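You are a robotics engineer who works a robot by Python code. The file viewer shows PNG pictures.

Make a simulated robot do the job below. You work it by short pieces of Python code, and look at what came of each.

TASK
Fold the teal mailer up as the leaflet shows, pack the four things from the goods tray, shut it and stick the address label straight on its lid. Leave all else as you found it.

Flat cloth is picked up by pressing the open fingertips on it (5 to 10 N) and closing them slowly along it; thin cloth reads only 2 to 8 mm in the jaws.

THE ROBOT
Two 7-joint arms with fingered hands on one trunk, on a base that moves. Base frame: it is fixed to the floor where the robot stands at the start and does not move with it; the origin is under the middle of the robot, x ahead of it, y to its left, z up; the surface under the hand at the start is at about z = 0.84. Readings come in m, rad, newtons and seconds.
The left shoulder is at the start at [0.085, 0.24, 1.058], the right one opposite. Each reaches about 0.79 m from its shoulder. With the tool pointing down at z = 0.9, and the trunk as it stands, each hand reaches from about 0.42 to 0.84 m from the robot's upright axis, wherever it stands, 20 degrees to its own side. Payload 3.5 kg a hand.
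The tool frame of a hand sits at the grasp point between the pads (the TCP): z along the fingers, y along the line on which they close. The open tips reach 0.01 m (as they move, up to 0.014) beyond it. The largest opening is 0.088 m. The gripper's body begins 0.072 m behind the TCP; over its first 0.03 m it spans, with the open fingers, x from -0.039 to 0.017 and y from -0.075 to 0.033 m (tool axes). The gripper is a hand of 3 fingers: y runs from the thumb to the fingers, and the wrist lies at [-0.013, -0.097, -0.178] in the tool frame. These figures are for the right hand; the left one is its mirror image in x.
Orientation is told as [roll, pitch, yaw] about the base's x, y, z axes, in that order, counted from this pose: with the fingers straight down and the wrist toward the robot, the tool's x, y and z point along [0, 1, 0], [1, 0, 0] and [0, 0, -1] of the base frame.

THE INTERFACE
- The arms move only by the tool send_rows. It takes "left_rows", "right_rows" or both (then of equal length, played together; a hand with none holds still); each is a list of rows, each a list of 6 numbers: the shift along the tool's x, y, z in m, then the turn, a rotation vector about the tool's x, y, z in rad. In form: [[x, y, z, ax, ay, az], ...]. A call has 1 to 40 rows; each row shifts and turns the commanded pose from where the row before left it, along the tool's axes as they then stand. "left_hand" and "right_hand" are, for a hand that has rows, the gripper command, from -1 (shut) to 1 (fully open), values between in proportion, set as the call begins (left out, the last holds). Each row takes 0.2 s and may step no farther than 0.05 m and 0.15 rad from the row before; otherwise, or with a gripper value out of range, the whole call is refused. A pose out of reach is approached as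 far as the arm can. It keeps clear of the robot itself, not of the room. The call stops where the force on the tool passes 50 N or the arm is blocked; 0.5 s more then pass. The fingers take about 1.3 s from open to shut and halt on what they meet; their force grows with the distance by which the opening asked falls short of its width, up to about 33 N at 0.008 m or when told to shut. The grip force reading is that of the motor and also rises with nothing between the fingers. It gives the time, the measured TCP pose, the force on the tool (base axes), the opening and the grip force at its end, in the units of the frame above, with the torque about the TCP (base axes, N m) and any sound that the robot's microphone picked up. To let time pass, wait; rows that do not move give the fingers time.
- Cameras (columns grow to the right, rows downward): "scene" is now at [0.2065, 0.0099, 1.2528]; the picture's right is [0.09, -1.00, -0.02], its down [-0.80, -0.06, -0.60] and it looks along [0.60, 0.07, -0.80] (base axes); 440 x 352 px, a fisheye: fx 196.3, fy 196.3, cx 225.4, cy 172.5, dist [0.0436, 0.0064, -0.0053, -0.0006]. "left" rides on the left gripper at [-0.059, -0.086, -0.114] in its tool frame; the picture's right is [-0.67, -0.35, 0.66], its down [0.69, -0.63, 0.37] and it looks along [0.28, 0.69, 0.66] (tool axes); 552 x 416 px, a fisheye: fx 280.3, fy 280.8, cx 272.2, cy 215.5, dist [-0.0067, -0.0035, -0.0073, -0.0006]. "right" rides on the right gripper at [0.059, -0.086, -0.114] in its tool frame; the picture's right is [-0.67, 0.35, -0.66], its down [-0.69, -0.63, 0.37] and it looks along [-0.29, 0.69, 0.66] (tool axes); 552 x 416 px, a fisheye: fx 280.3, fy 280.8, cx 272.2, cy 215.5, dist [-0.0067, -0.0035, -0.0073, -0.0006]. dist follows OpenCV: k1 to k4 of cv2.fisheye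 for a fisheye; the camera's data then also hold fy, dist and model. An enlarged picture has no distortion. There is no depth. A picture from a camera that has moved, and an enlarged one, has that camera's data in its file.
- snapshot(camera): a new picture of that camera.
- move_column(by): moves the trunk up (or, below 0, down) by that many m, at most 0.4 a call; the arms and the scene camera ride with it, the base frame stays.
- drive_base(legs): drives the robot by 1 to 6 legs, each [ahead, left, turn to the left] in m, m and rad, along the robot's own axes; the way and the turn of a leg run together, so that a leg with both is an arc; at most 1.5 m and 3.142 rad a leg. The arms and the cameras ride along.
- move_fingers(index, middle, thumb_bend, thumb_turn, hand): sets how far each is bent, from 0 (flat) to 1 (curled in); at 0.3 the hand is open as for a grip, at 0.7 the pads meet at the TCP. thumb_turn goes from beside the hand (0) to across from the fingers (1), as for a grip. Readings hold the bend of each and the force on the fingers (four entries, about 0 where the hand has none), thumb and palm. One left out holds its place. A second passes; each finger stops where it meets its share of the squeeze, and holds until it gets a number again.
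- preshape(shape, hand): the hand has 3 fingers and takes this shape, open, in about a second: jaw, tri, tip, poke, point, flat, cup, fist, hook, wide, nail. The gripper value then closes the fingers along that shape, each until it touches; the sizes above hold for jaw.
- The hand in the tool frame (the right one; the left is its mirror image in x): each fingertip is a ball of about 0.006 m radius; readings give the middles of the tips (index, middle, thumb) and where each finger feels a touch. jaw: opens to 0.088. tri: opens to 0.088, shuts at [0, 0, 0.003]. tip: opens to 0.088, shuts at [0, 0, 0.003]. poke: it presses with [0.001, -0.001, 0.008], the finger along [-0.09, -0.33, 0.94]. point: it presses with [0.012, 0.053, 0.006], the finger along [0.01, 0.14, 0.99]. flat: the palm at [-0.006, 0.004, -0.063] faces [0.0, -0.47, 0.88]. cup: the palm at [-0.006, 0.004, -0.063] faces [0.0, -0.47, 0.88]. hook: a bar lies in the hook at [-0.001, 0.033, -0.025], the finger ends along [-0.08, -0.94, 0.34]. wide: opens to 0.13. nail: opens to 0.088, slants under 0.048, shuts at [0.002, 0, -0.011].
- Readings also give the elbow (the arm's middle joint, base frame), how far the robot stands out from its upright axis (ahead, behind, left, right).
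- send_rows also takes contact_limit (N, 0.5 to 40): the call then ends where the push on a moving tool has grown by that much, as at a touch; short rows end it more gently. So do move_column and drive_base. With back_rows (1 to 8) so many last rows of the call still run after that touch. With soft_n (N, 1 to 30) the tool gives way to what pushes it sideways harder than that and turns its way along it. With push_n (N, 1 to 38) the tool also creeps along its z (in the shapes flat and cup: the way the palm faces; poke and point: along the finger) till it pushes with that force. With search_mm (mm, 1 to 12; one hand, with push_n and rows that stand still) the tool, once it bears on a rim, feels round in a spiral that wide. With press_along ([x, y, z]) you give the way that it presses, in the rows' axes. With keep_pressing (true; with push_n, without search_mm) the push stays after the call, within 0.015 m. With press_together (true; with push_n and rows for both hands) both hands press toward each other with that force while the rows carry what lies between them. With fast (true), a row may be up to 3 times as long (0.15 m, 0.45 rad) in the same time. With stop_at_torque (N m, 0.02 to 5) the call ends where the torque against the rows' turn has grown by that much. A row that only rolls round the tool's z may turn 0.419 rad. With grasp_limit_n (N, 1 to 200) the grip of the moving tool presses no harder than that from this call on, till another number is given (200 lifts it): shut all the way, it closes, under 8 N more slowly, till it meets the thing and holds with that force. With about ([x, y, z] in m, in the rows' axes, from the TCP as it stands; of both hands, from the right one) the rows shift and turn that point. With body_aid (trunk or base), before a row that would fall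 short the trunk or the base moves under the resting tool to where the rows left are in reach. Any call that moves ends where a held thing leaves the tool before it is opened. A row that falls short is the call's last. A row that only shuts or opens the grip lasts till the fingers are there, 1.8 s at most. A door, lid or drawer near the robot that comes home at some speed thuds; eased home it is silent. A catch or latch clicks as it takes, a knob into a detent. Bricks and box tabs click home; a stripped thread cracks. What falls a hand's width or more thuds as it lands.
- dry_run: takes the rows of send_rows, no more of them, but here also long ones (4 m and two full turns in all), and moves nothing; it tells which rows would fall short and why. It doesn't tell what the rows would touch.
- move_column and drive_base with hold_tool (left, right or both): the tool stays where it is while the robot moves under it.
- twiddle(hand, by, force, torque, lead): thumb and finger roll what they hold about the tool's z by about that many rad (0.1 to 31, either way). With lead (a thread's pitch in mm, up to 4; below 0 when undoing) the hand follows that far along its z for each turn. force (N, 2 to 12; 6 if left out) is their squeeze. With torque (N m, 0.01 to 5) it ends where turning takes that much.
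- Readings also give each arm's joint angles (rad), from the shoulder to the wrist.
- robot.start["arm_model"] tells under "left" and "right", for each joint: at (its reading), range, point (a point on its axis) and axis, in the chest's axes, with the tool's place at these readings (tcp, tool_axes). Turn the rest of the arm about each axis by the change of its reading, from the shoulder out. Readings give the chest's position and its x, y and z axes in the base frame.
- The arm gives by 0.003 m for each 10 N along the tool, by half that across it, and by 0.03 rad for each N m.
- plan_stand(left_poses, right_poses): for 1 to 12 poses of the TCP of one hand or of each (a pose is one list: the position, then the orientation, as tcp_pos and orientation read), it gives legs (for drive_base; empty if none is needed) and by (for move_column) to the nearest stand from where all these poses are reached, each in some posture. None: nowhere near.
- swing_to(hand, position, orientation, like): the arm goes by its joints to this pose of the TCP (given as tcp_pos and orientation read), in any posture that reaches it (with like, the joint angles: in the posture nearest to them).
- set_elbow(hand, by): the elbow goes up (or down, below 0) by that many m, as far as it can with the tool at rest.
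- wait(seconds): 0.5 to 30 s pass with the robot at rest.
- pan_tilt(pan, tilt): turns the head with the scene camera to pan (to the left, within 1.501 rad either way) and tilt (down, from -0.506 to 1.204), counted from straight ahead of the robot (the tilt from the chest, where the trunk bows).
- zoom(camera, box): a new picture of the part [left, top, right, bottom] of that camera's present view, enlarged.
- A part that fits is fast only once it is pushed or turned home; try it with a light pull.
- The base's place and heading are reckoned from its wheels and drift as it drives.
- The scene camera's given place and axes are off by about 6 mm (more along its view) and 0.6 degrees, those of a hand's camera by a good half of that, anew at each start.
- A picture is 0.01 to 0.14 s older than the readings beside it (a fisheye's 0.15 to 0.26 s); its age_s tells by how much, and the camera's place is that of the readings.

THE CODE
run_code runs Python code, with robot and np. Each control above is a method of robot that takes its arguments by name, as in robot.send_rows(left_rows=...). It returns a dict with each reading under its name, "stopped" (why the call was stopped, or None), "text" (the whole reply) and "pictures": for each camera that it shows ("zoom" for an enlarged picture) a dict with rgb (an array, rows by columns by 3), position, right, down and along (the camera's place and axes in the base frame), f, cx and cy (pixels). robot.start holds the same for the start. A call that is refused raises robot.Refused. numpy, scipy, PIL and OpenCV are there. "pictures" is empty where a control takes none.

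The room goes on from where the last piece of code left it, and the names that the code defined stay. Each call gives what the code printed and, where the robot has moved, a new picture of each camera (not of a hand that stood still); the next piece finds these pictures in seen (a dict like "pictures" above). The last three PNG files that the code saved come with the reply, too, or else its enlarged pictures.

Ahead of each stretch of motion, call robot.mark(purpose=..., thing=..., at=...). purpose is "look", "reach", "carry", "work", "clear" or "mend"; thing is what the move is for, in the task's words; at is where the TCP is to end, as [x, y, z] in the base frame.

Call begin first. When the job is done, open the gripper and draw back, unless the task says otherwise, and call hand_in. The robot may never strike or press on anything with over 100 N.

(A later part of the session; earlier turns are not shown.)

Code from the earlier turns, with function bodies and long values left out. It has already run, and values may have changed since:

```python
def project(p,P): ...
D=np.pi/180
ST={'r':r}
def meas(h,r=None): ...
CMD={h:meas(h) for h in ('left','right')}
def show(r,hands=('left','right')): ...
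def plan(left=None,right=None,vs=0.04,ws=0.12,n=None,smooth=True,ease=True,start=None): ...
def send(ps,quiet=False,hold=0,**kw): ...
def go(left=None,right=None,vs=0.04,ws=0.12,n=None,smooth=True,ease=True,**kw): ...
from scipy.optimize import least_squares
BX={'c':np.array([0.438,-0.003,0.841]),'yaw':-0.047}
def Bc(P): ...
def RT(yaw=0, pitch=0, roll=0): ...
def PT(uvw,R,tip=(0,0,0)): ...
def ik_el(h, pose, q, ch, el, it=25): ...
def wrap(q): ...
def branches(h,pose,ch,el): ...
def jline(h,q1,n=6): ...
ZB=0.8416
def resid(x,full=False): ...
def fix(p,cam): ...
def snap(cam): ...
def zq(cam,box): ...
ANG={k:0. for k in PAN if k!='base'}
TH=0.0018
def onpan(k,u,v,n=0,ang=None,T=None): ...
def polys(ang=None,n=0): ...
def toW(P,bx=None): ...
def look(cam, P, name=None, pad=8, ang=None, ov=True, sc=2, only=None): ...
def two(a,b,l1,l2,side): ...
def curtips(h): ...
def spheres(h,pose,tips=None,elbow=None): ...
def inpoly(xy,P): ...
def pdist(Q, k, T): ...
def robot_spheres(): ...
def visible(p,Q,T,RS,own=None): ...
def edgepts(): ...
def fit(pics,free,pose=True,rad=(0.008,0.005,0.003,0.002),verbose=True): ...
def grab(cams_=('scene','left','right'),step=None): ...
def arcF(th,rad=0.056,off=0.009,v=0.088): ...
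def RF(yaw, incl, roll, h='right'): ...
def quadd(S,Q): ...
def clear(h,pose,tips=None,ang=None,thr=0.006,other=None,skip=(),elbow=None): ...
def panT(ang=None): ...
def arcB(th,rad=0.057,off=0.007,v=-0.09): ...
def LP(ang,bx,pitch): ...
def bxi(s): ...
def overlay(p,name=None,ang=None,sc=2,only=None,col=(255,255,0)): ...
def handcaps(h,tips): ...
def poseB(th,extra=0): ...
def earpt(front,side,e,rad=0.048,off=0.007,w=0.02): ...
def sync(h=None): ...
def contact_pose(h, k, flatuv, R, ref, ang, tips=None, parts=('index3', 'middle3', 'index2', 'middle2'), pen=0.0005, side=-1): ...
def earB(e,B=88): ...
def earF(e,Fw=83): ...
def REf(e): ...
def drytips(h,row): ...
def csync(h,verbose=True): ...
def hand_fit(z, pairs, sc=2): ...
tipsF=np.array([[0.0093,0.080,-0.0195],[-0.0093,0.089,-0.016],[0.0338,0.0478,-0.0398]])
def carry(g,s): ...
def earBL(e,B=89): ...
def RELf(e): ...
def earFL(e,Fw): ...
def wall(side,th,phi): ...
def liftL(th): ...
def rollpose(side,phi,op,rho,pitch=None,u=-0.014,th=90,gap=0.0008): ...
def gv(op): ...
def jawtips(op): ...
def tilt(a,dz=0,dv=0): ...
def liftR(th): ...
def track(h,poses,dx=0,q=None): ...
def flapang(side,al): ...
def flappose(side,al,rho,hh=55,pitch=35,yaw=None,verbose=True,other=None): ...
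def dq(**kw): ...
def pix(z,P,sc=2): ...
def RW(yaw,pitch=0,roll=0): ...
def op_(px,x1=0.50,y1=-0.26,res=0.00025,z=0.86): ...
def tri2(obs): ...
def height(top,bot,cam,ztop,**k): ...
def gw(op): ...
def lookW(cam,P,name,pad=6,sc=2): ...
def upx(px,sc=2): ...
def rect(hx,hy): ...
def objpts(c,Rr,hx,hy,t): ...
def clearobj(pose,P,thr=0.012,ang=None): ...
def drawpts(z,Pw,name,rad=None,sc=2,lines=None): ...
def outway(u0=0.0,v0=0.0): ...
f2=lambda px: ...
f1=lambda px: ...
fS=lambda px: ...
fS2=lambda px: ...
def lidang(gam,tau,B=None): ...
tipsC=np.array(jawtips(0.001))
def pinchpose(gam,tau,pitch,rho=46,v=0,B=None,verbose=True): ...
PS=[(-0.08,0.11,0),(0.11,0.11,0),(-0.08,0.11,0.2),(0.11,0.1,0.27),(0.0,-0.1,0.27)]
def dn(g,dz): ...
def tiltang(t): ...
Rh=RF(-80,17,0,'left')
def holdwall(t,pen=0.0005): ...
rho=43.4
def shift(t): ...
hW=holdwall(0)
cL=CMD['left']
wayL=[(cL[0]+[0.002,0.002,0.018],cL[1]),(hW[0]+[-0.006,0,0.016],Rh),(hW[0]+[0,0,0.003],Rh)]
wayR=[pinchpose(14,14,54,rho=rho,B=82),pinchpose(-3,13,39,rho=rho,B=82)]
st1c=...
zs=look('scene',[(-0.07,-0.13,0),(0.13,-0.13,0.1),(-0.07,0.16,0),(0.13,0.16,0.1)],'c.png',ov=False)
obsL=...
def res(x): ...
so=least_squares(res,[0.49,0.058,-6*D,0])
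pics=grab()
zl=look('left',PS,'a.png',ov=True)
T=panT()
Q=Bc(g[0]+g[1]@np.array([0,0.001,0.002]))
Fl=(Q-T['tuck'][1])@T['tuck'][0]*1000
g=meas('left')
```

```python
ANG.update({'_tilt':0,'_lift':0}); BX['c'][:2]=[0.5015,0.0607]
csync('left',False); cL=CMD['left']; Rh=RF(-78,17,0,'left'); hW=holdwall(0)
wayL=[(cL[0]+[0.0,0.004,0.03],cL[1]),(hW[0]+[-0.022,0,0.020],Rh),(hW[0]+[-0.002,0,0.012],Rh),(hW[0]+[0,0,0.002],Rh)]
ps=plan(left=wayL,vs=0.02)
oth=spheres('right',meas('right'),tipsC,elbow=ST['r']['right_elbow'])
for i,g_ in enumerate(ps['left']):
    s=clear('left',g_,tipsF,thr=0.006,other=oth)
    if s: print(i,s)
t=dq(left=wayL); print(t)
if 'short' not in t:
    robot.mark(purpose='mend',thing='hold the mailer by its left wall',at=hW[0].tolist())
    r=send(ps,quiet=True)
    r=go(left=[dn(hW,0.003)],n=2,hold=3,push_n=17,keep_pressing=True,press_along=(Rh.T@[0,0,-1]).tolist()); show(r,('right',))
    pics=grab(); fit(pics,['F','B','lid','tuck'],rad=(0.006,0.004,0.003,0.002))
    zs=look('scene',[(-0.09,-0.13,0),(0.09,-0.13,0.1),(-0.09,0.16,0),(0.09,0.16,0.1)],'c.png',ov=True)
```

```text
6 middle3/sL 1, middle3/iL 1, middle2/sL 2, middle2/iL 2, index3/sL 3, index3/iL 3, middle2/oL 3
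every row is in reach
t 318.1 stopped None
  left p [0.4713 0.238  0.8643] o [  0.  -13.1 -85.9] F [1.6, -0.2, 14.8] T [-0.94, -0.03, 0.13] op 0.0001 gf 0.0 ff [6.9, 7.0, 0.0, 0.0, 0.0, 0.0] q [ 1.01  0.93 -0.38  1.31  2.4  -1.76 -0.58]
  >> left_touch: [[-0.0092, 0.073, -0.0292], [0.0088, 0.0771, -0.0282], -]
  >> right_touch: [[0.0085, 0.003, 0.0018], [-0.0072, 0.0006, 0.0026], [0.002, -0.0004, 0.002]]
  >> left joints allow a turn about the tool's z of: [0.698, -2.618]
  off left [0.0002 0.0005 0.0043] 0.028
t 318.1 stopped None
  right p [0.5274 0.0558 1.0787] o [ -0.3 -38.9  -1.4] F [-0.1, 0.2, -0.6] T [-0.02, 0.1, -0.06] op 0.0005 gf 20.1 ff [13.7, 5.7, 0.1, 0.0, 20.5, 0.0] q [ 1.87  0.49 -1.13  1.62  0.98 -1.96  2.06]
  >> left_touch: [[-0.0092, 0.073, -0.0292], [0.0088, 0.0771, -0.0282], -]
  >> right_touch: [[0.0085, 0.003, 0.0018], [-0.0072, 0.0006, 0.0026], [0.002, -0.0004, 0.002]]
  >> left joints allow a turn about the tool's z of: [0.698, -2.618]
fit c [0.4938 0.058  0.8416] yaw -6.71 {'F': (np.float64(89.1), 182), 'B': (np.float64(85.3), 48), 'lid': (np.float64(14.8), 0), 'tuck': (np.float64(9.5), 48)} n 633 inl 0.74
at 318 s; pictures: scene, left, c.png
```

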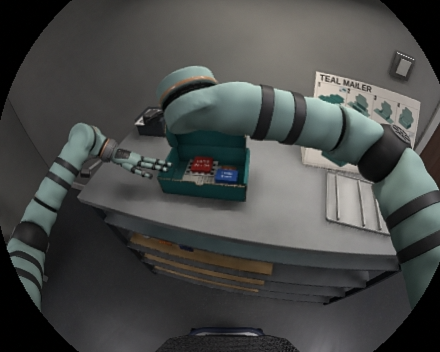

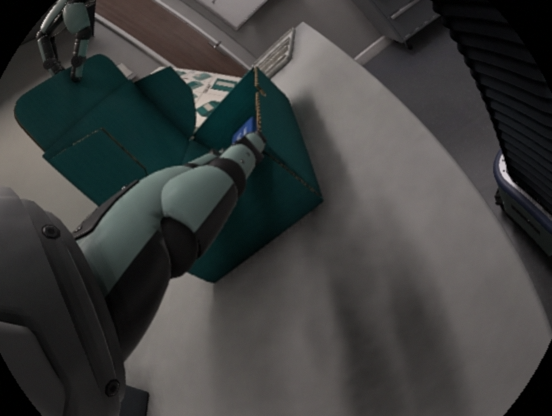

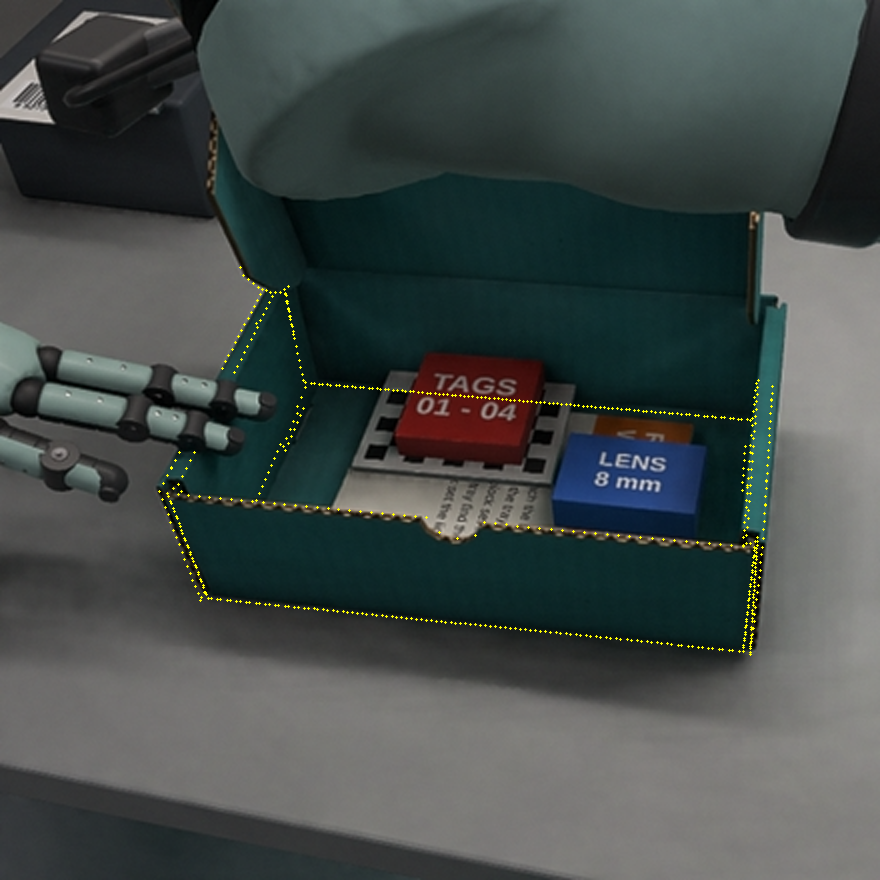

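```python
csync('right',False); rho=43.5
st1c=[dn(pinchpose(ga,ta,pt,rho=rho,B=83,v=-2),dz) for ga,ta,pt,dz in ((2,15,43,0.004),(-6,30,51,0.0085),(-5,50,60,0.006),(-3,70,65,0.0045),(0,88,68,0.004))]
print(np.round(Bc(CMD['right'][0])*1000),[np.round(Bc(x[0])*1000) for x in st1c])
t=dq(right=st1c); print(t)
if 'short' not in t:
    robot.mark(purpose='work',thing='tuck flap of the lid',at=st1c[-1][0].tolist())
    r=go(right=st1c[:3],vs=0.007,ws=0.05); show(r,('left',))
    ANG.update(lidang(-5,50,82))
    pics=grab(); fit(pics,['F','B','lid','tuck'],rad=(0.008,0.005,0.003,0.002))
    zl=look('left',PS,'a.png',ov=True)
```

```text
2 15 [ 58.  -2. 235.] index2/tuck -1, middle2/tuck -1, middle3/tuck -1, index3/tuck -1, thumb2/tuck -0
-6 30 [ 71.  -2. 233.] index2/tuck -2, middle2/tuck -1, middle3/tuck -1, index3/tuck -1, thumb2/tuck -0
-5 50 [ 55.  -2. 224.] index3/tuck -0, middle3/tuck -0, thumb2/tuck 0, index2/tuck 2, middle2/tuck 2
-3 70 [ 42.  -2. 210.] index3/tuck -0, middle3/tuck -0, thumb2/tuck 1, index2/tuck 5, middle2/tuck 5
0 88 [ 31.  -2. 195.] index3/tuck -1, middle3/tuck -1, thumb2/tuck 0, thumb1/tuck 5
[ 34.   1. 238.] [array([ 56.,  -2., 233.]), array([ 68.,  -2., 226.]), array([ 53.,  -2., 219.]), array([ 39.,  -2., 207.]), array([ 29.,  -2., 192.])]
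every row is in reach
t 320.8 stopped None
  right p [0.5409 0.0497 1.0675] o [  0.9 -60.3  -7.6] F [-1.8, 0.6, 12.6] T [0.02, 0.01, 0.03] op 0.0014 gf 20.1 ff [16.2, 8.3, 0.0, 0.1, 18.6, 0.1] q [ 1.79  0.43 -1.31  1.59  0.56 -2.02  2.27]
  >> left_touch: [[-0.0095, 0.0707, -0.026], [0.0092, 0.0741, -0.0244], -]
  >> right_touch: [[0.0058, 0.0051, 0.002], [-0.0078, 0.0045, 0.0044], [0.0014, 0.0025, 0.0002]]
  >> right joints allow a turn about the tool's z of: [1.222, -1.745]
  off right [-0.0052 -0.0001  0.0065] 0.01
t 320.8 stopped None
  left p [0.4705 0.2344 0.8667] o [  0.2 -13.2 -85.9] F [2.9, -6.0, 17.9] T [-0.97, 0.04, 0.09] op 0.0001 gf 0.0 ff [10.4, 8.6, 0.1, 0.0, 0.0, 0.1] q [ 1.02  0.92 -0.38  1.3   2.4  -1.76 -0.58]
  >> left_touch: [[-0.0095, 0.0707, -0.026], [0.0092, 0.0741, -0.0244], -]
  >> right_touch: [[0.0058, 0.0051, 0.002], [-0.0078, 0.0045, 0.0044], [0.0014, 0.0025, 0.0002]]
  >> right joints allow a turn about the tool's z of: [1.222, -1.745]
fit c [0.4938 0.0573 0.8416] yaw -6.85 {'F': (np.float64(88.7), 116), 'B': (np.float64(80.5), 0), 'lid': (np.float64(10.1), 0), 'tuck': (np.float64(35.3), 205)} n 637 inl 0.82
at 321 s; pictures: scene, right, left, a.png
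```

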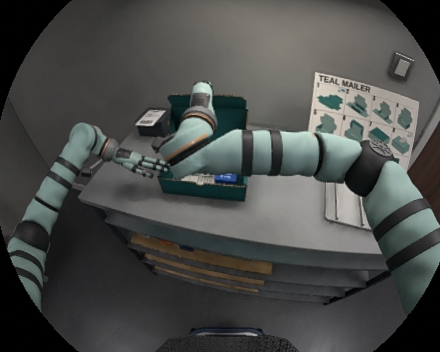

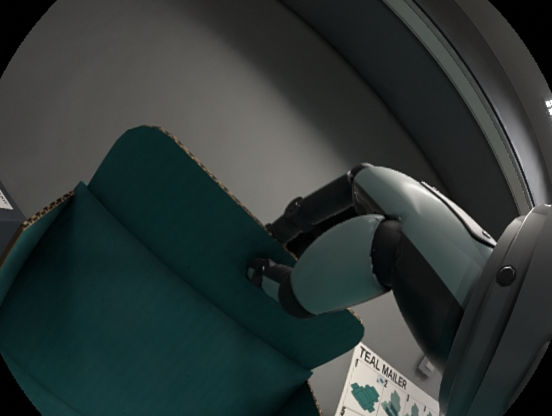

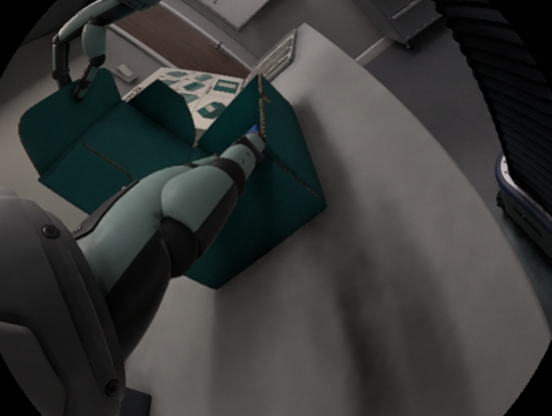

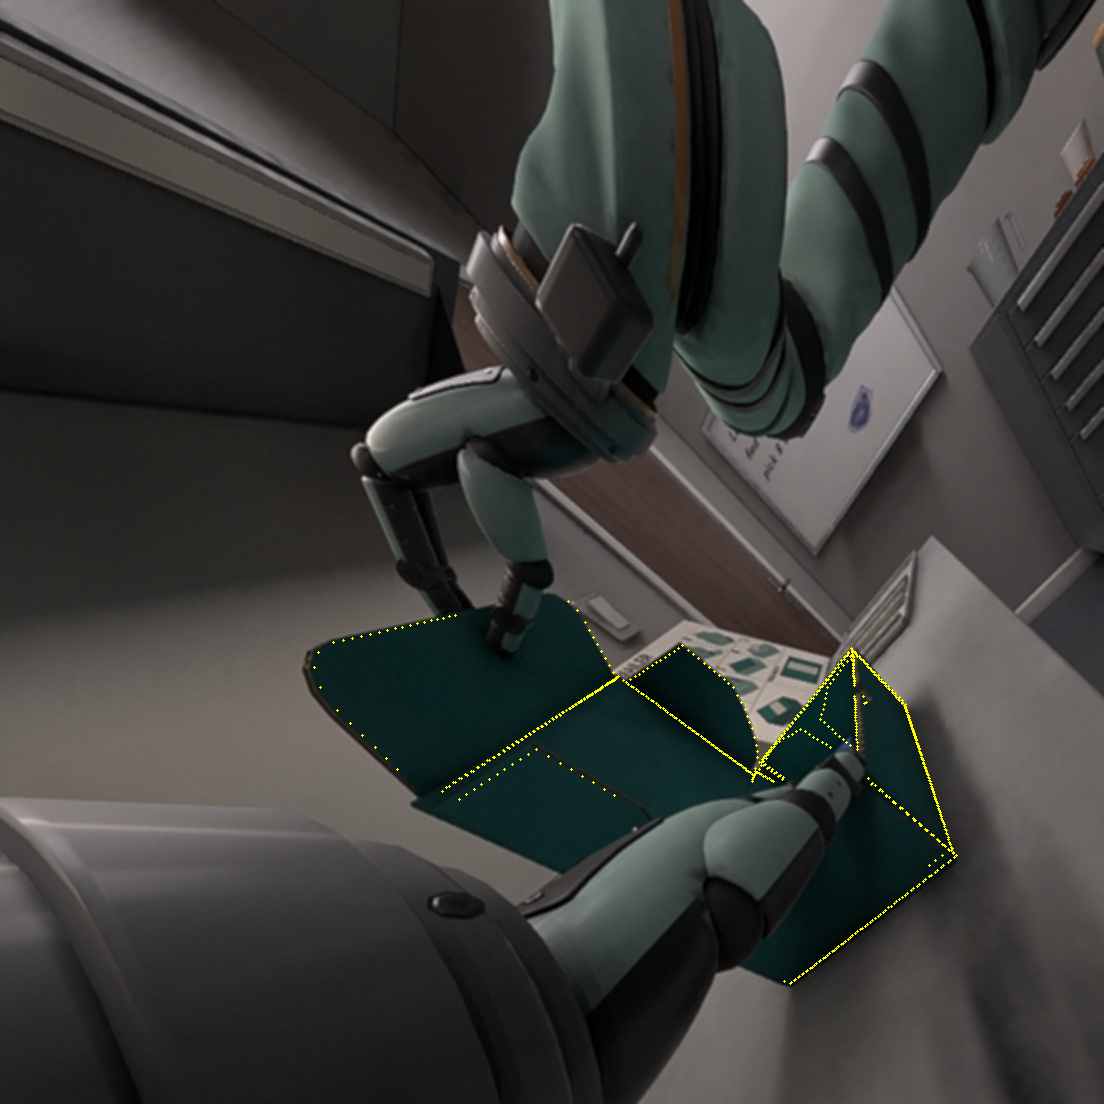

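```python
csync('right',False)
g=meas('right'); T=panT(); Q=Bc(g[0]+g[1]@np.array([0,0.003,0.002])); Fl=(Q-T['tuck'][1])@T['tuck'][0]*1000; print(Q*1000,'rho',Fl[0]-262,'n',Fl[2])
st1d=[dn(pinchpose(ga,ta,pt,rho=42,B=81,v=-2),dz) for ga,ta,pt,dz in ((-4,60,64,0.0075),(-3,75,67,0.007),(-1,89,70,0.0065))]
t=dq(right=st1d); print(t)
if 'short' not in t:
    r=go(right=st1d,vs=0.007,ws=0.05); show(r,('left',))
    ANG.update(lidang(-1,88,81))
    pics=grab(); fit(pics,['F','B','lid','tuck'],rad=(0.008,0.005,0.003,0.002))
    zl=look('left',PS,'a.png',ov=True)
```

```text
[ 50.8908  -1.9318 227.5137] rho 42.57598721116199 n -0.6437329667723408
-4 60 [ 51.  -2. 216.] index3/tuck -0, middle3/tuck -0, thumb2/tuck 0, index2/tuck 4, middle2/tuck 4
-3 75 [ 44.  -2. 206.] index3/tuck -0, middle3/tuck -0, thumb2/tuck 1, index2/tuck 6, middle2/tuck 6
-1 89 [ 37.  -2. 195.] index3/tuck -1, middle3/tuck -0, thumb2/tuck 0, thumb1/tuck 5
every row is in reach
t 322.7 stopped None
  right p [0.5228 0.052  1.0353] o [ -0.1 -70.8  -6.5] F [-1.9, 4.6, 9.5] T [-0.16, -0.22, 0.01] op 0.0005 gf 20.2 ff [14.8, 14.2, 0.0, 0.0, 18.7, 0.1] q [ 1.7   0.4  -1.41  1.62  0.35 -2.15  2.41]
  >> left_touch: [[-0.008, 0.0714, -0.0252], [0.0099, 0.0749, -0.0248], -]
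  >> right_touch: [[0.0061, 0.0017, 0.0037], [-0.0135, 0.0042, 0.0092], [0.0016, -0.0027, -0.0001]]
  >> right joints allow a turn about the tool's z of: [1.047, -2.094]
  off right [-0.0052  0.0008  0.0044] 0.014
t 322.7 stopped None
  left p [0.4694 0.2346 0.8672] o [  0.2 -13.1 -85.9] F [2.4, -7.0, 18.1] T [-0.82, 0.0, 0.12] op 0.0001 gf 0.0 ff [9.9, 9.4, 0.0, 0.0, 0.1, 0.0] q [ 1.02  0.93 -0.38  1.31  2.4  -1.76 -0.58]
  >> left_touch: [[-0.008, 0.0714, -0.0252], [0.0099, 0.0749, -0.0248], -]
  >> right_touch: [[0.0061, 0.0017, 0.0037], [-0.0135, 0.0042, 0.0092], [0.0016, -0.0027, -0.0001]]
  >> right joints allow a turn about the tool's z of: [1.047, -2.094]
fit c [0.4935 0.0574 0.8416] yaw -7.02 {'F': (np.float64(89.4), 69), 'B': (np.float64(82.4), 0), 'lid': (np.float64(6.6), 0), 'tuck': (np.float64(90.6), 197)} n 640 inl 0.77
at 323 s; pictures: scene, right, a.png
```

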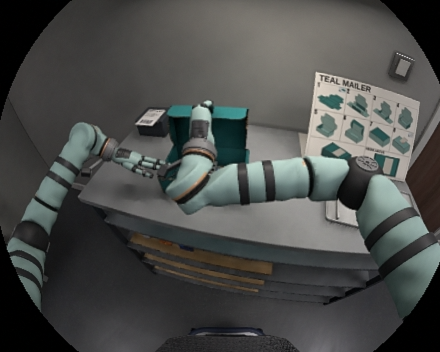

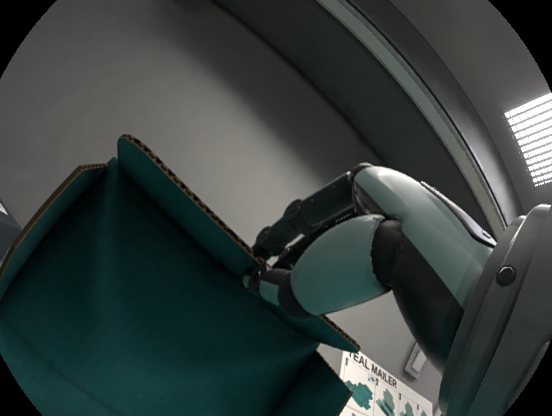

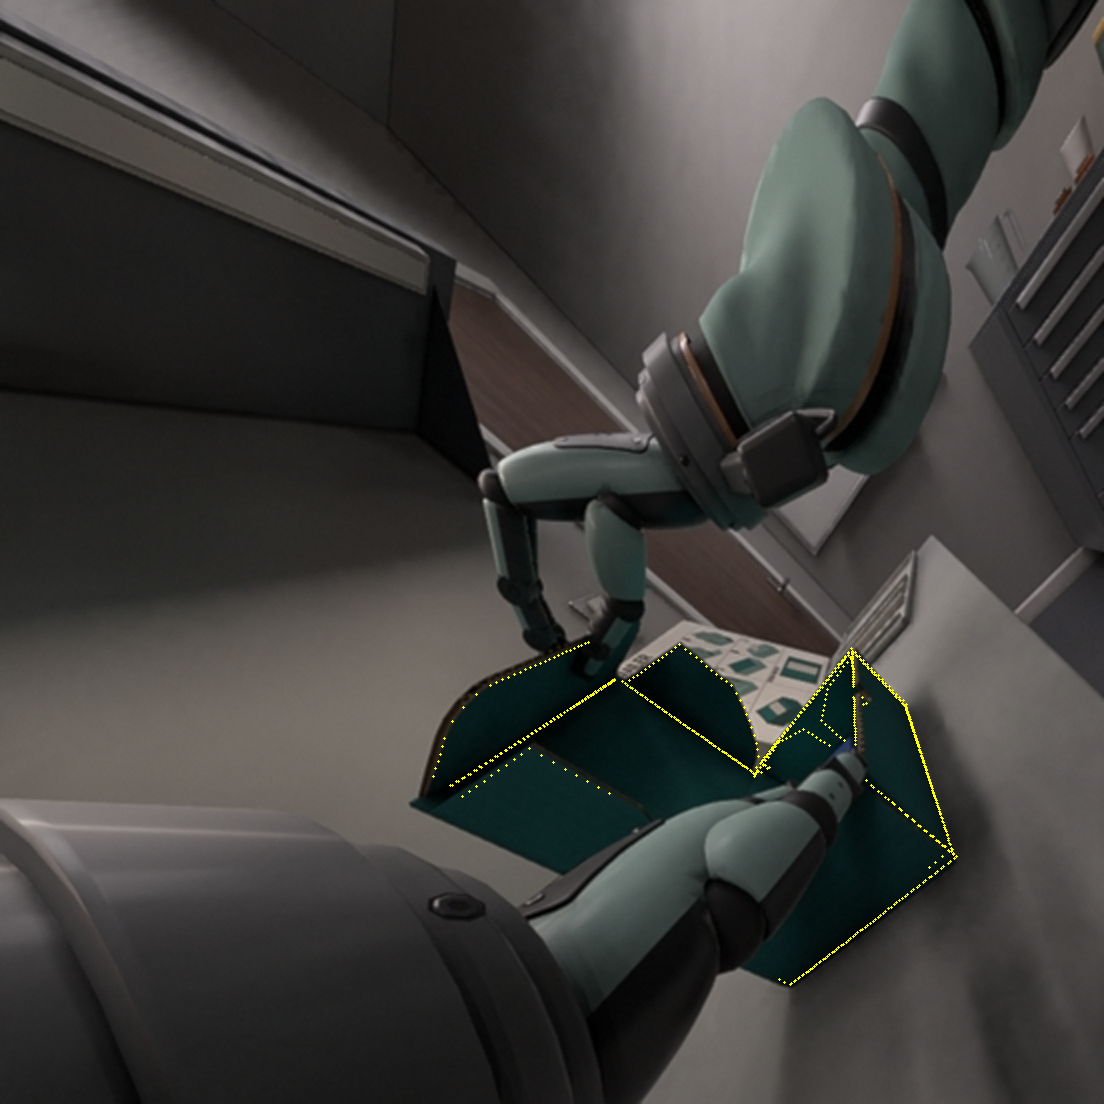

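```python
OPN=0.060; tipsN=np.array(jawtips(OPN))
for n_,a_,b_,r_ in handcaps('right',tipsN):
    if n_.startswith(('thumb','index')): print(n_,np.round(a_*1000),np.round(b_*1000),r_)
def nut(gam,tau,rho,pitch=None,B=82,gap=0.0,verbose=True,tips=None):
    tips=tipsN if tips is None else tips
    a=lidang(gam,tau,B); T=panT(a)
    def mk(p): return contact_pose('right','tuck',(262+rho,0),RT(0,p),tips[2],a,tips,parts=('thumb2',),pen=0.0)
    def fgap(g):
        S,nm=spheres('right',g,tips); sel=np.isin(nm,('index3','middle3','index2','middle2')); return (pdist(Bc(S[sel,:3]),'lid',T)[0]-S[sel,3]-TH/2).min()
    if pitch is None:
        for pitch in np.arange(50,-30,-0.5):
            if fgap(mk(pitch))<gap: break
    g=mk(pitch)
    if verbose:
        Q=Bc(g[0]+tips@g[1].T)*1000; tip=onpan('tuck',322,0,T=T)*1000; h=((Q[0]/1000-T['lid'][1])@T['lid'][0])[0]*1000-132
        print(gam,tau,'pitch',pitch,'thumb',np.round(Q[2]),'finger',np.round(Q[0]),'h %.0f gap %.0f'%(h,fgap(g)*1000),'tuck tip',np.round(tip[[0,2]]),'|',clear('right',g,tips,ang=a,thr=0.005))
    return g
s2a=[nut(0,54,51,14),nut(12,62,49,12),nut(25,68,47,9),nut(38,74,45,8)]
s2b=[nut(46,84,43),nut(54,96,41),nut(61,99,40),nut(66,99,39),nut(72,97,38)]
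A0=lidang(0,54,82); th_=tipsN[2]
reg=[PT((0.008,-0.002,0.185),RT(0,58),th_),PT((0.002,-0.001,0.218),RT(0,42),th_),PT((0.010,0,0.248),RT(0,27),th_),PT((0.026,0,0.252),RT(0,17),th_),(s2a[0][0]+[-0.003,0,0.008],s2a[0][1])]
csync('right',False); c0=(meas('right')[0],CMD['right'][1])
ps=plan(right=[c0]+reg,vs=0.02,ws=0.12)
for i,g_ in enumerate(ps['right']): print(i,clear('right',g_,tipsN,ang=A0,thr=0.008))
print(dq(right=reg+s2a+s2b))
print([ (ga,clear('left',meas('left'),tipsF,ang=lidang(ga,75,82),thr=0.015,skip=('sL','iL','oL','eFL','eBL','F'))) for ga in (30,38,45,50)])
```

```text
index1 [  4.  27. -66.] [  5.  40. -27.] 0.0075
index2 [  5.  40. -27.] [ 5. 40. -6.] 0.0068
index3 [ 5. 40. -6.] [ 5. 36.  3.] 0.0062
thumb0 [ -2. -27. -70.] [ -1. -35. -54.] 0.0145
thumb1 [ -1. -40. -44.] [ -0. -44. -13.] 0.008
thumb2 [ -0. -44. -13.] [  0. -37.   2.] 0.0065
0 54 pitch 14 thumb [ 39.   0. 229.] finger [110.   5. 246.] h 182 gap 55 tuck tip [ 28. 229.] | thumb2/tuck -0
12 62 pitch 12 thumb [  4.  -0. 211.] finger [ 75.   5. 225.] h 158 gap 36 tuck tip [ -9. 207.] | thumb2/tuck -0
25 68 pitch 9 thumb [-26.  -0. 186.] finger [ 45.   5. 196.] h 133 gap 22 tuck tip [-39. 178.] | thumb2/tuck -0
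38 74 pitch 8 thumb [-48.  -0. 156.] finger [ 23.   5. 165.] h 112 gap 14 tuck tip [-60. 143.] | thumb2/tuck -0
46 84 pitch -0.5 thumb [-55.   0. 132.] finger [ 17.   5. 130.] h 89 gap -0 tuck tip [-63. 115.] | index3/lid -0, thumb2/tuck -0, middle3/lid 1
54 96 pitch 7.0 thumb [-56.   0. 108.] finger [ 16.   5. 116.] h 79 gap -0 tuck tip [-59.  88.] | index3/lid -0, thumb2/tuck -0, middle3/lid 1
61 99 pitch 13.0 thumb [-58.   0.  91.] finger [ 13.   5. 107.] h 76 gap -0 tuck tip [-58.  70.] | index3/lid -0, thumb2/tuck -0, middle3/lid 1
66 99 pitch 17.0 thumb [-60.  -0.  81.] finger [ 10.   5. 101.] h 76 gap -0 tuck tip [-58.  58.] | index3/lid -0, thumb2/tuck -0, middle3/lid 1
72 97 pitch 22.0 thumb [-62.   0.  68.] finger [ 5.  5. 94.] h 76 gap -0 tuck tip [-59.  45.] | index3/lid -0, thumb2/tuck -0, middle3/lid 1
0 index2/tuck 3, index3/tuck 3, middle2/tuck 4, middle3/tuck 4
1 
2 
3 
4 
5 
6 
7 
8 
9 
10 thumb2/tuck 5
every row is in reach
[(30, ''), (38, 'middle3/dL 13, middle2/dL 14'), (45, 'middle3/dL 6, middle2/dL 8'), (50, 'middle3/dL -0, middle2/dL 5, index2/dL 8, index3/dL 9')]
at 323 s; pictures: scene
```

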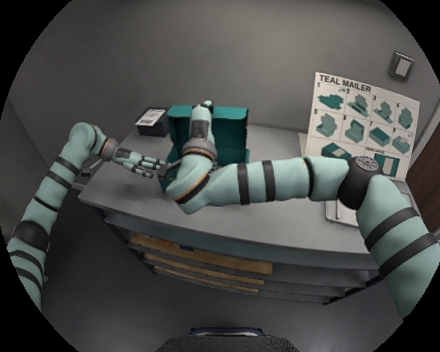

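```python
robot.mark(purpose='reach',thing='lid of the mailer',at=reg[-1][0].tolist())
c1=(c0[0]+[0,0,0.003],c0[1])
r=send({'right':[c0,c1,c1,c1]},right_hand=gw(OPN),grasp_limit_n=200)
r=go(right=reg,vs=0.02,ws=0.12); print(r['right_fingertips'])
ANG.update(lidang(2,54,82))
pics=grab(); fit(pics,['F','B','lid','tuck'],rad=(0.008,0.005,0.003,0.002))
zl=look('left',PS,'a.png',ov=True); overlay(snap('right'),'b.png',None,2,None)
```

```text
t 324.6 stopped None
  right p [0.5216 0.0522 1.0394] o [  0.3 -70.   -7. ] F [-0.6, 0.1, -0.5] T [-0.02, 0.0, 0.0] op 0.061 gf 0.0 ff [0.0, 0.0, 0.1, 0.1, 0.1, 0.0] q [ 1.7   0.4  -1.39  1.63  0.37 -2.16  2.39]
  >> left_touch: [[-0.0105, 0.0706, -0.0269], [0.009, 0.0749, -0.0265], -]
  >> right joints allow a turn about the tool's z of: [1.047, -2.094]
t 327.1 stopped None
  right p [0.5646 0.0497 1.0893] o [  0.2 -14.   -7.3] F [-0.6, 0.1, 1.1] T [-0.03, -0.02, 0.01] op 0.0608 gf 0.0 ff [0.0, 0.0, 0.0, 0.0, 0.0, 0.0] q [ 1.95  0.3  -0.86  1.03  1.26 -1.97  1.71]
  >> left_touch: [[-0.0098, 0.0709, -0.0274], [0.0089, 0.0743, -0.0265], -]
  >> right joints allow a turn about the tool's z of: [0.524, -1.571]
[[0.0045, 0.0358, 0.0041], [-0.0097, 0.0362, 0.0031], [0.0004, -0.0368, 0.003]]
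fit c [0.4934 0.0574 0.8416] yaw -6.81 {'F': (np.float64(88.3), 168), 'B': (np.float64(82.7), 30), 'lid': (np.float64(13.0), 0), 'tuck': (np.float64(54.0), 224)} n 995 inl 0.81
at 327 s; pictures: scene, right, left, a.png, b.png
```

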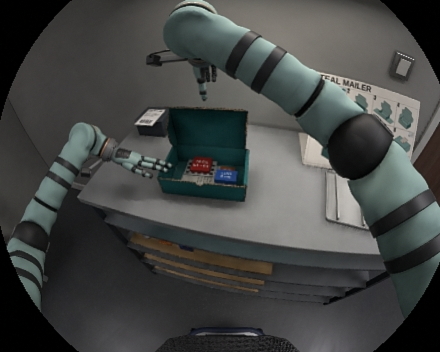

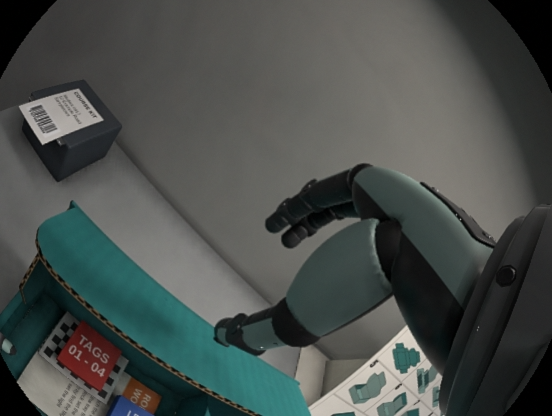

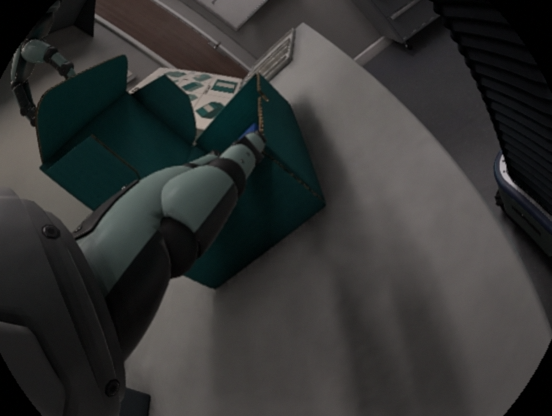

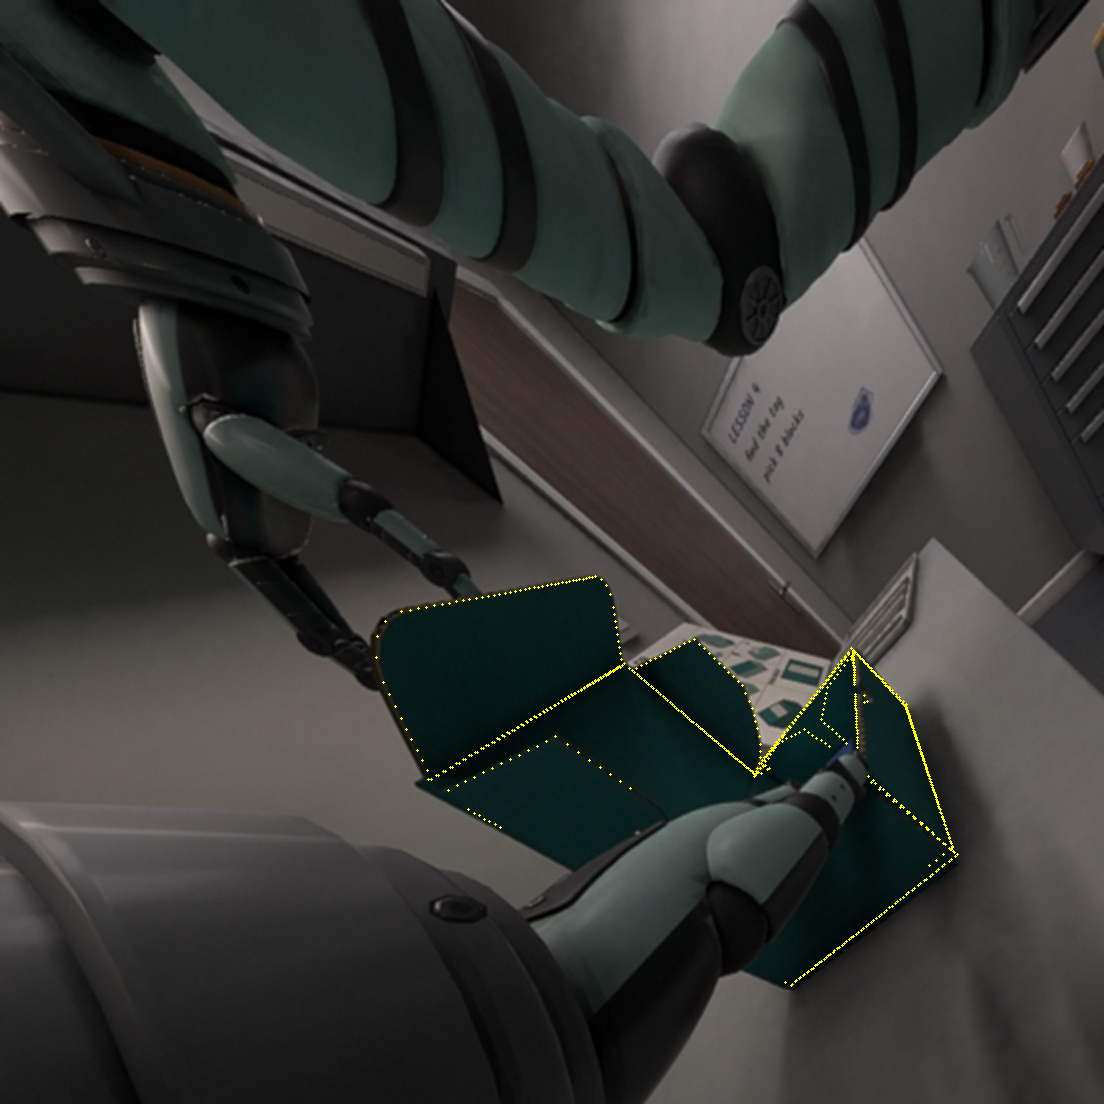

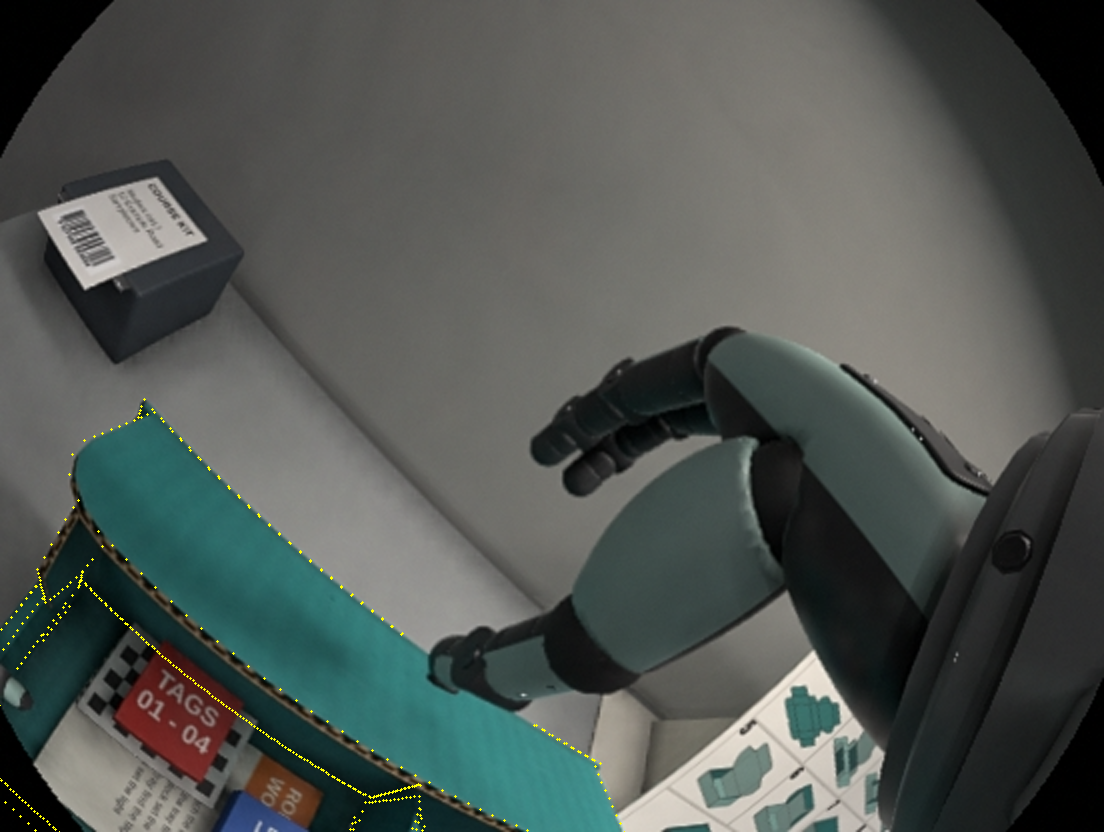

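```python
DISP_R2=zq('right',[10,70,130,190])
csync('right',False)
s2a=[nut(5.7,54,51,14,B=82.7),nut(15,62,49.5,12,B=83),nut(27,69,47.5,9,B=83),nut(39,77,45.5,5,B=83)]
s2a=[dn(g_,dz) for g_,dz in zip(s2a,(0,0.001,0.002,0.002))]
robot.mark(purpose='work',thing='lid of the mailer',at=s2a[-1][0].tolist())
r=go(right=s2a,vs=0.012); show(r,('left',))
ANG.update(lidang(39,77,83))
pics=grab(); fit(pics,['F','B','lid','tuck'],rad=(0.008,0.005,0.003,0.002))
def report():
    g=meas('right'); T=panT(); Q=Bc(g[0]+np.array(ST['r']['right_fingertips'])@g[1].T)
    Ft=(Q[2]-T['tuck'][1])@T['tuck'][0]*1000; Ff=(Q[0]-T['lid'][1])@T['lid'][0]*1000
    tip=onpan('tuck',322,0,T=T); hg=onpan('lid',132,0,T=T); fw=onpan('F',-132,30,T=T)*[1,0,1]
    print('gamma %.1f tau %.1f thumb rho %.1f n %.1f finger h %.1f n %.1f'%(ANG['B']+ANG['lid']-90,ANG['tuck'],Ft[0]-262,Ft[2],Ff[0]-132,Ff[2]),'tip',np.round(tip*1000,1),'tip radius %.1f wall distance %.1f'%(np.linalg.norm(tip-hg)*1000,np.linalg.norm(fw-hg)*1000))
report()
PS=[(-0.09,0.11,0),(0.09,0.11,0),(-0.09,0.11,0.17),(0.09,0.1,0.17),(-0.05,-0.1,0.17)]
zl=look('left',PS,'a.png',ov=True); overlay(snap('right'),'b.png',None,2,None)
```

```text
5.7 54 pitch 14 thumb [ 22.   0. 225.] finger [ 93.   5. 241.] h 175 gap 50 tuck tip [ 11. 223.] | thumb2/tuck -0
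15 62 pitch 12 thumb [ -5.   0. 208.] finger [ 66.   5. 221.] h 155 gap 33 tuck tip [-17. 203.] | thumb2/tuck -0
27 69 pitch 9 thumb [-32.   0. 182.] finger [ 40.   5. 192.] h 130 gap 20 tuck tip [-44. 173.] | thumb2/tuck -0
39 77 pitch 5 thumb [-51.   0. 151.] finger [ 21.   5. 156.] h 106 gap 10 tuck tip [-61. 138.] | thumb2/tuck -0
t 330.0 stopped None
  right p [0.4797 0.0604 0.9963] o [-0.1 -4.9 -6.8] F [0.0, -0.2, 2.6] T [0.01, 0.09, 0.01] op 0.0615 gf 0.1 ff [0.0, 0.1, 0.1, 0.1, 2.1, 0.0] q [ 1.76  0.35 -0.92  1.44  1.54 -2.28  2.14]
  >> left_touch: [[-0.0107, 0.07, -0.026], [0.0091, 0.0741, -0.0253], -]
  >> right_touch: [-, -, [-0.0007, -0.0363, 0.0066]]
  >> right joints allow a turn about the tool's z of: [0.873, -2.269]
t 330.0 stopped None
  left p [0.4699 0.2356 0.867 ] o [  0.3 -13.1 -86. ] F [0.6, -4.8, 17.9] T [-0.96, -0.02, 0.04] op 0.0001 gf 0.1 ff [9.5, 8.8, 0.1, 0.0, 0.0, 0.0] q [ 1.02  0.93 -0.38  1.31  2.4  -1.76 -0.58]
  >> left_touch: [[-0.0107, 0.07, -0.026], [0.0091, 0.0741, -0.0253], -]
  >> right_touch: [-, -, [-0.0007, -0.0363, 0.0066]]
  >> right joints allow a turn about the tool's z of: [0.873, -2.269]
fit c [0.4932 0.058  0.8416] yaw -6.79 {'F': (np.float64(88.5), 251), 'B': (np.float64(84.2), 34), 'lid': (np.float64(48.8), 31), 'tuck': (np.float64(70.3), 190)} n 922 inl 0.85
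gamma 43.1 tau 70.3 thumb rho 36.0 n -5.7 finger h 100.6 n -24.9 tip [-70.3   0.  134.9] tip radius 160.5 wall distance 142.3
at 330 s; pictures: scene, right, left, a.png, b.png
```

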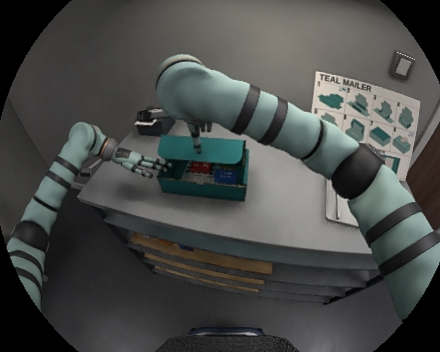

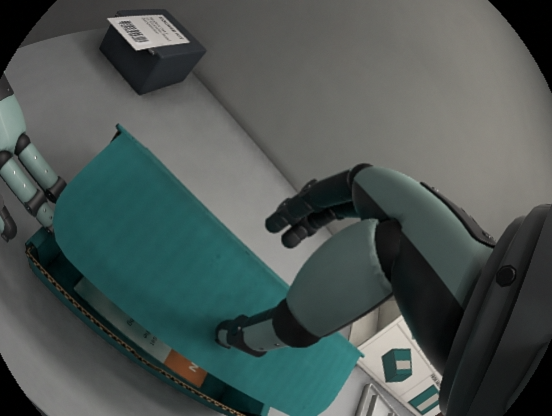

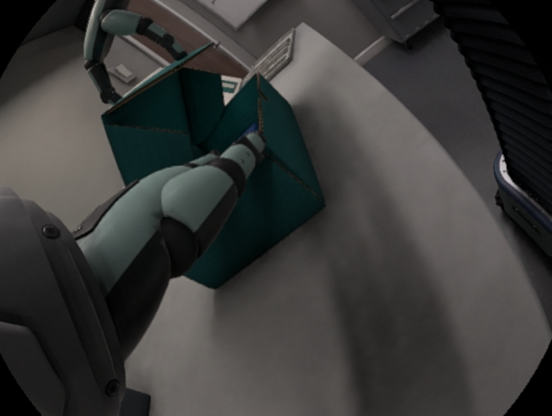

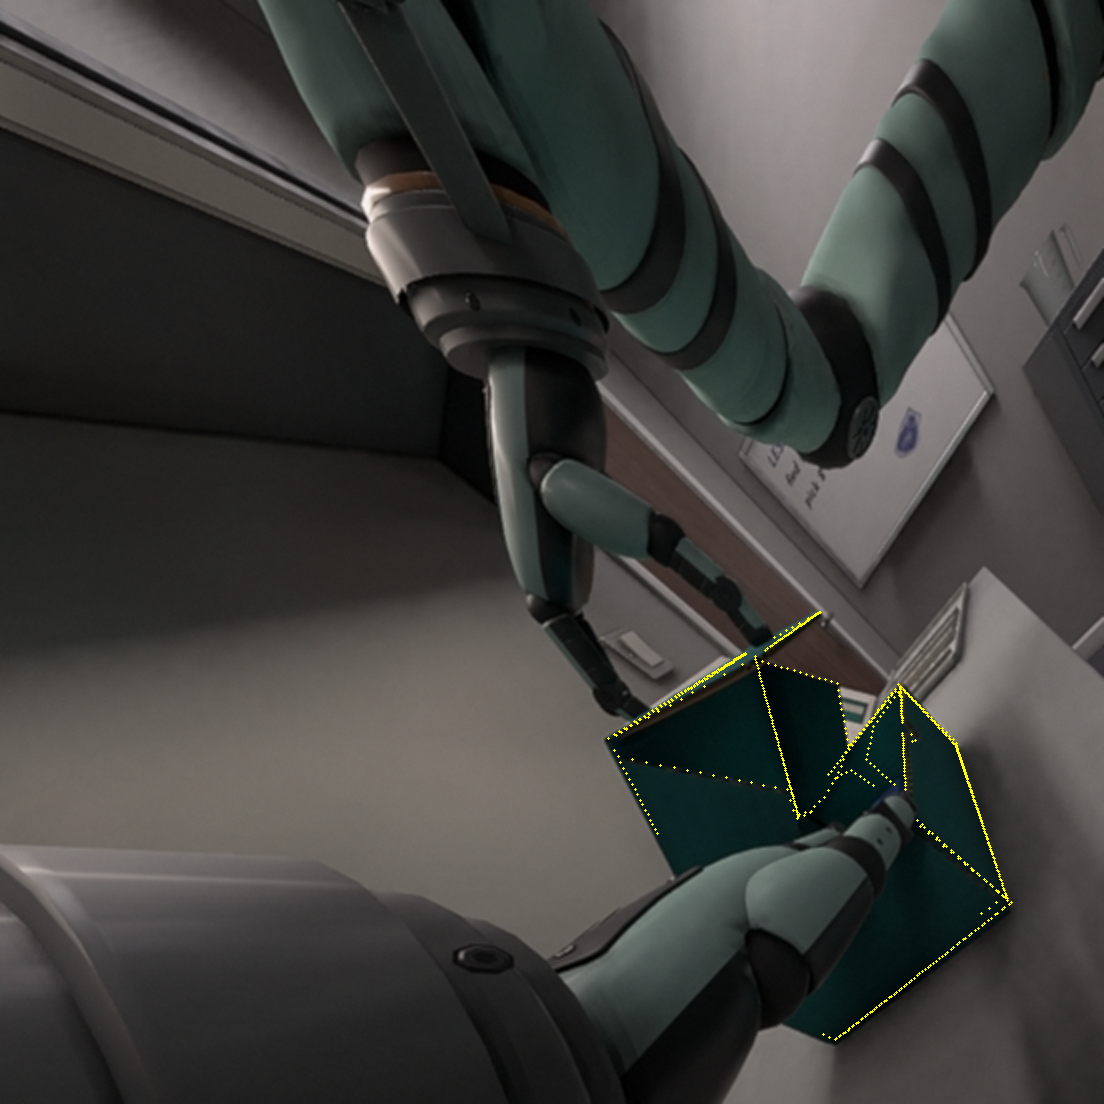

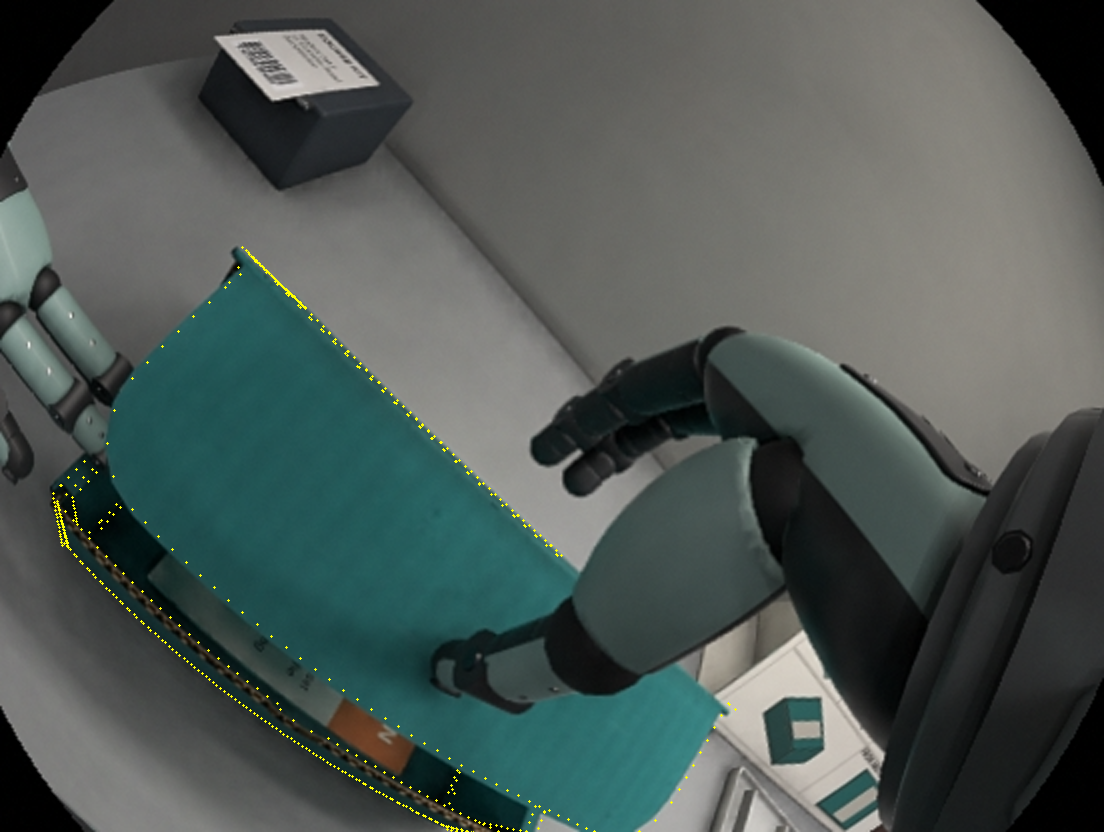

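```python
import inspect
report()
for c in ('scene','left','right'):
    p=snap(c); overlay(p,c+'_now.png',None,2)
```

```text
gamma 43.1 tau 70.3 thumb rho 36.0 n -5.7 finger h 100.6 n -24.9 tip [-70.3   0.  134.9] tip radius 160.5 wall distance 142.3
at 330 s; pictures: scene_now.png, left_now.png, right_now.png
```

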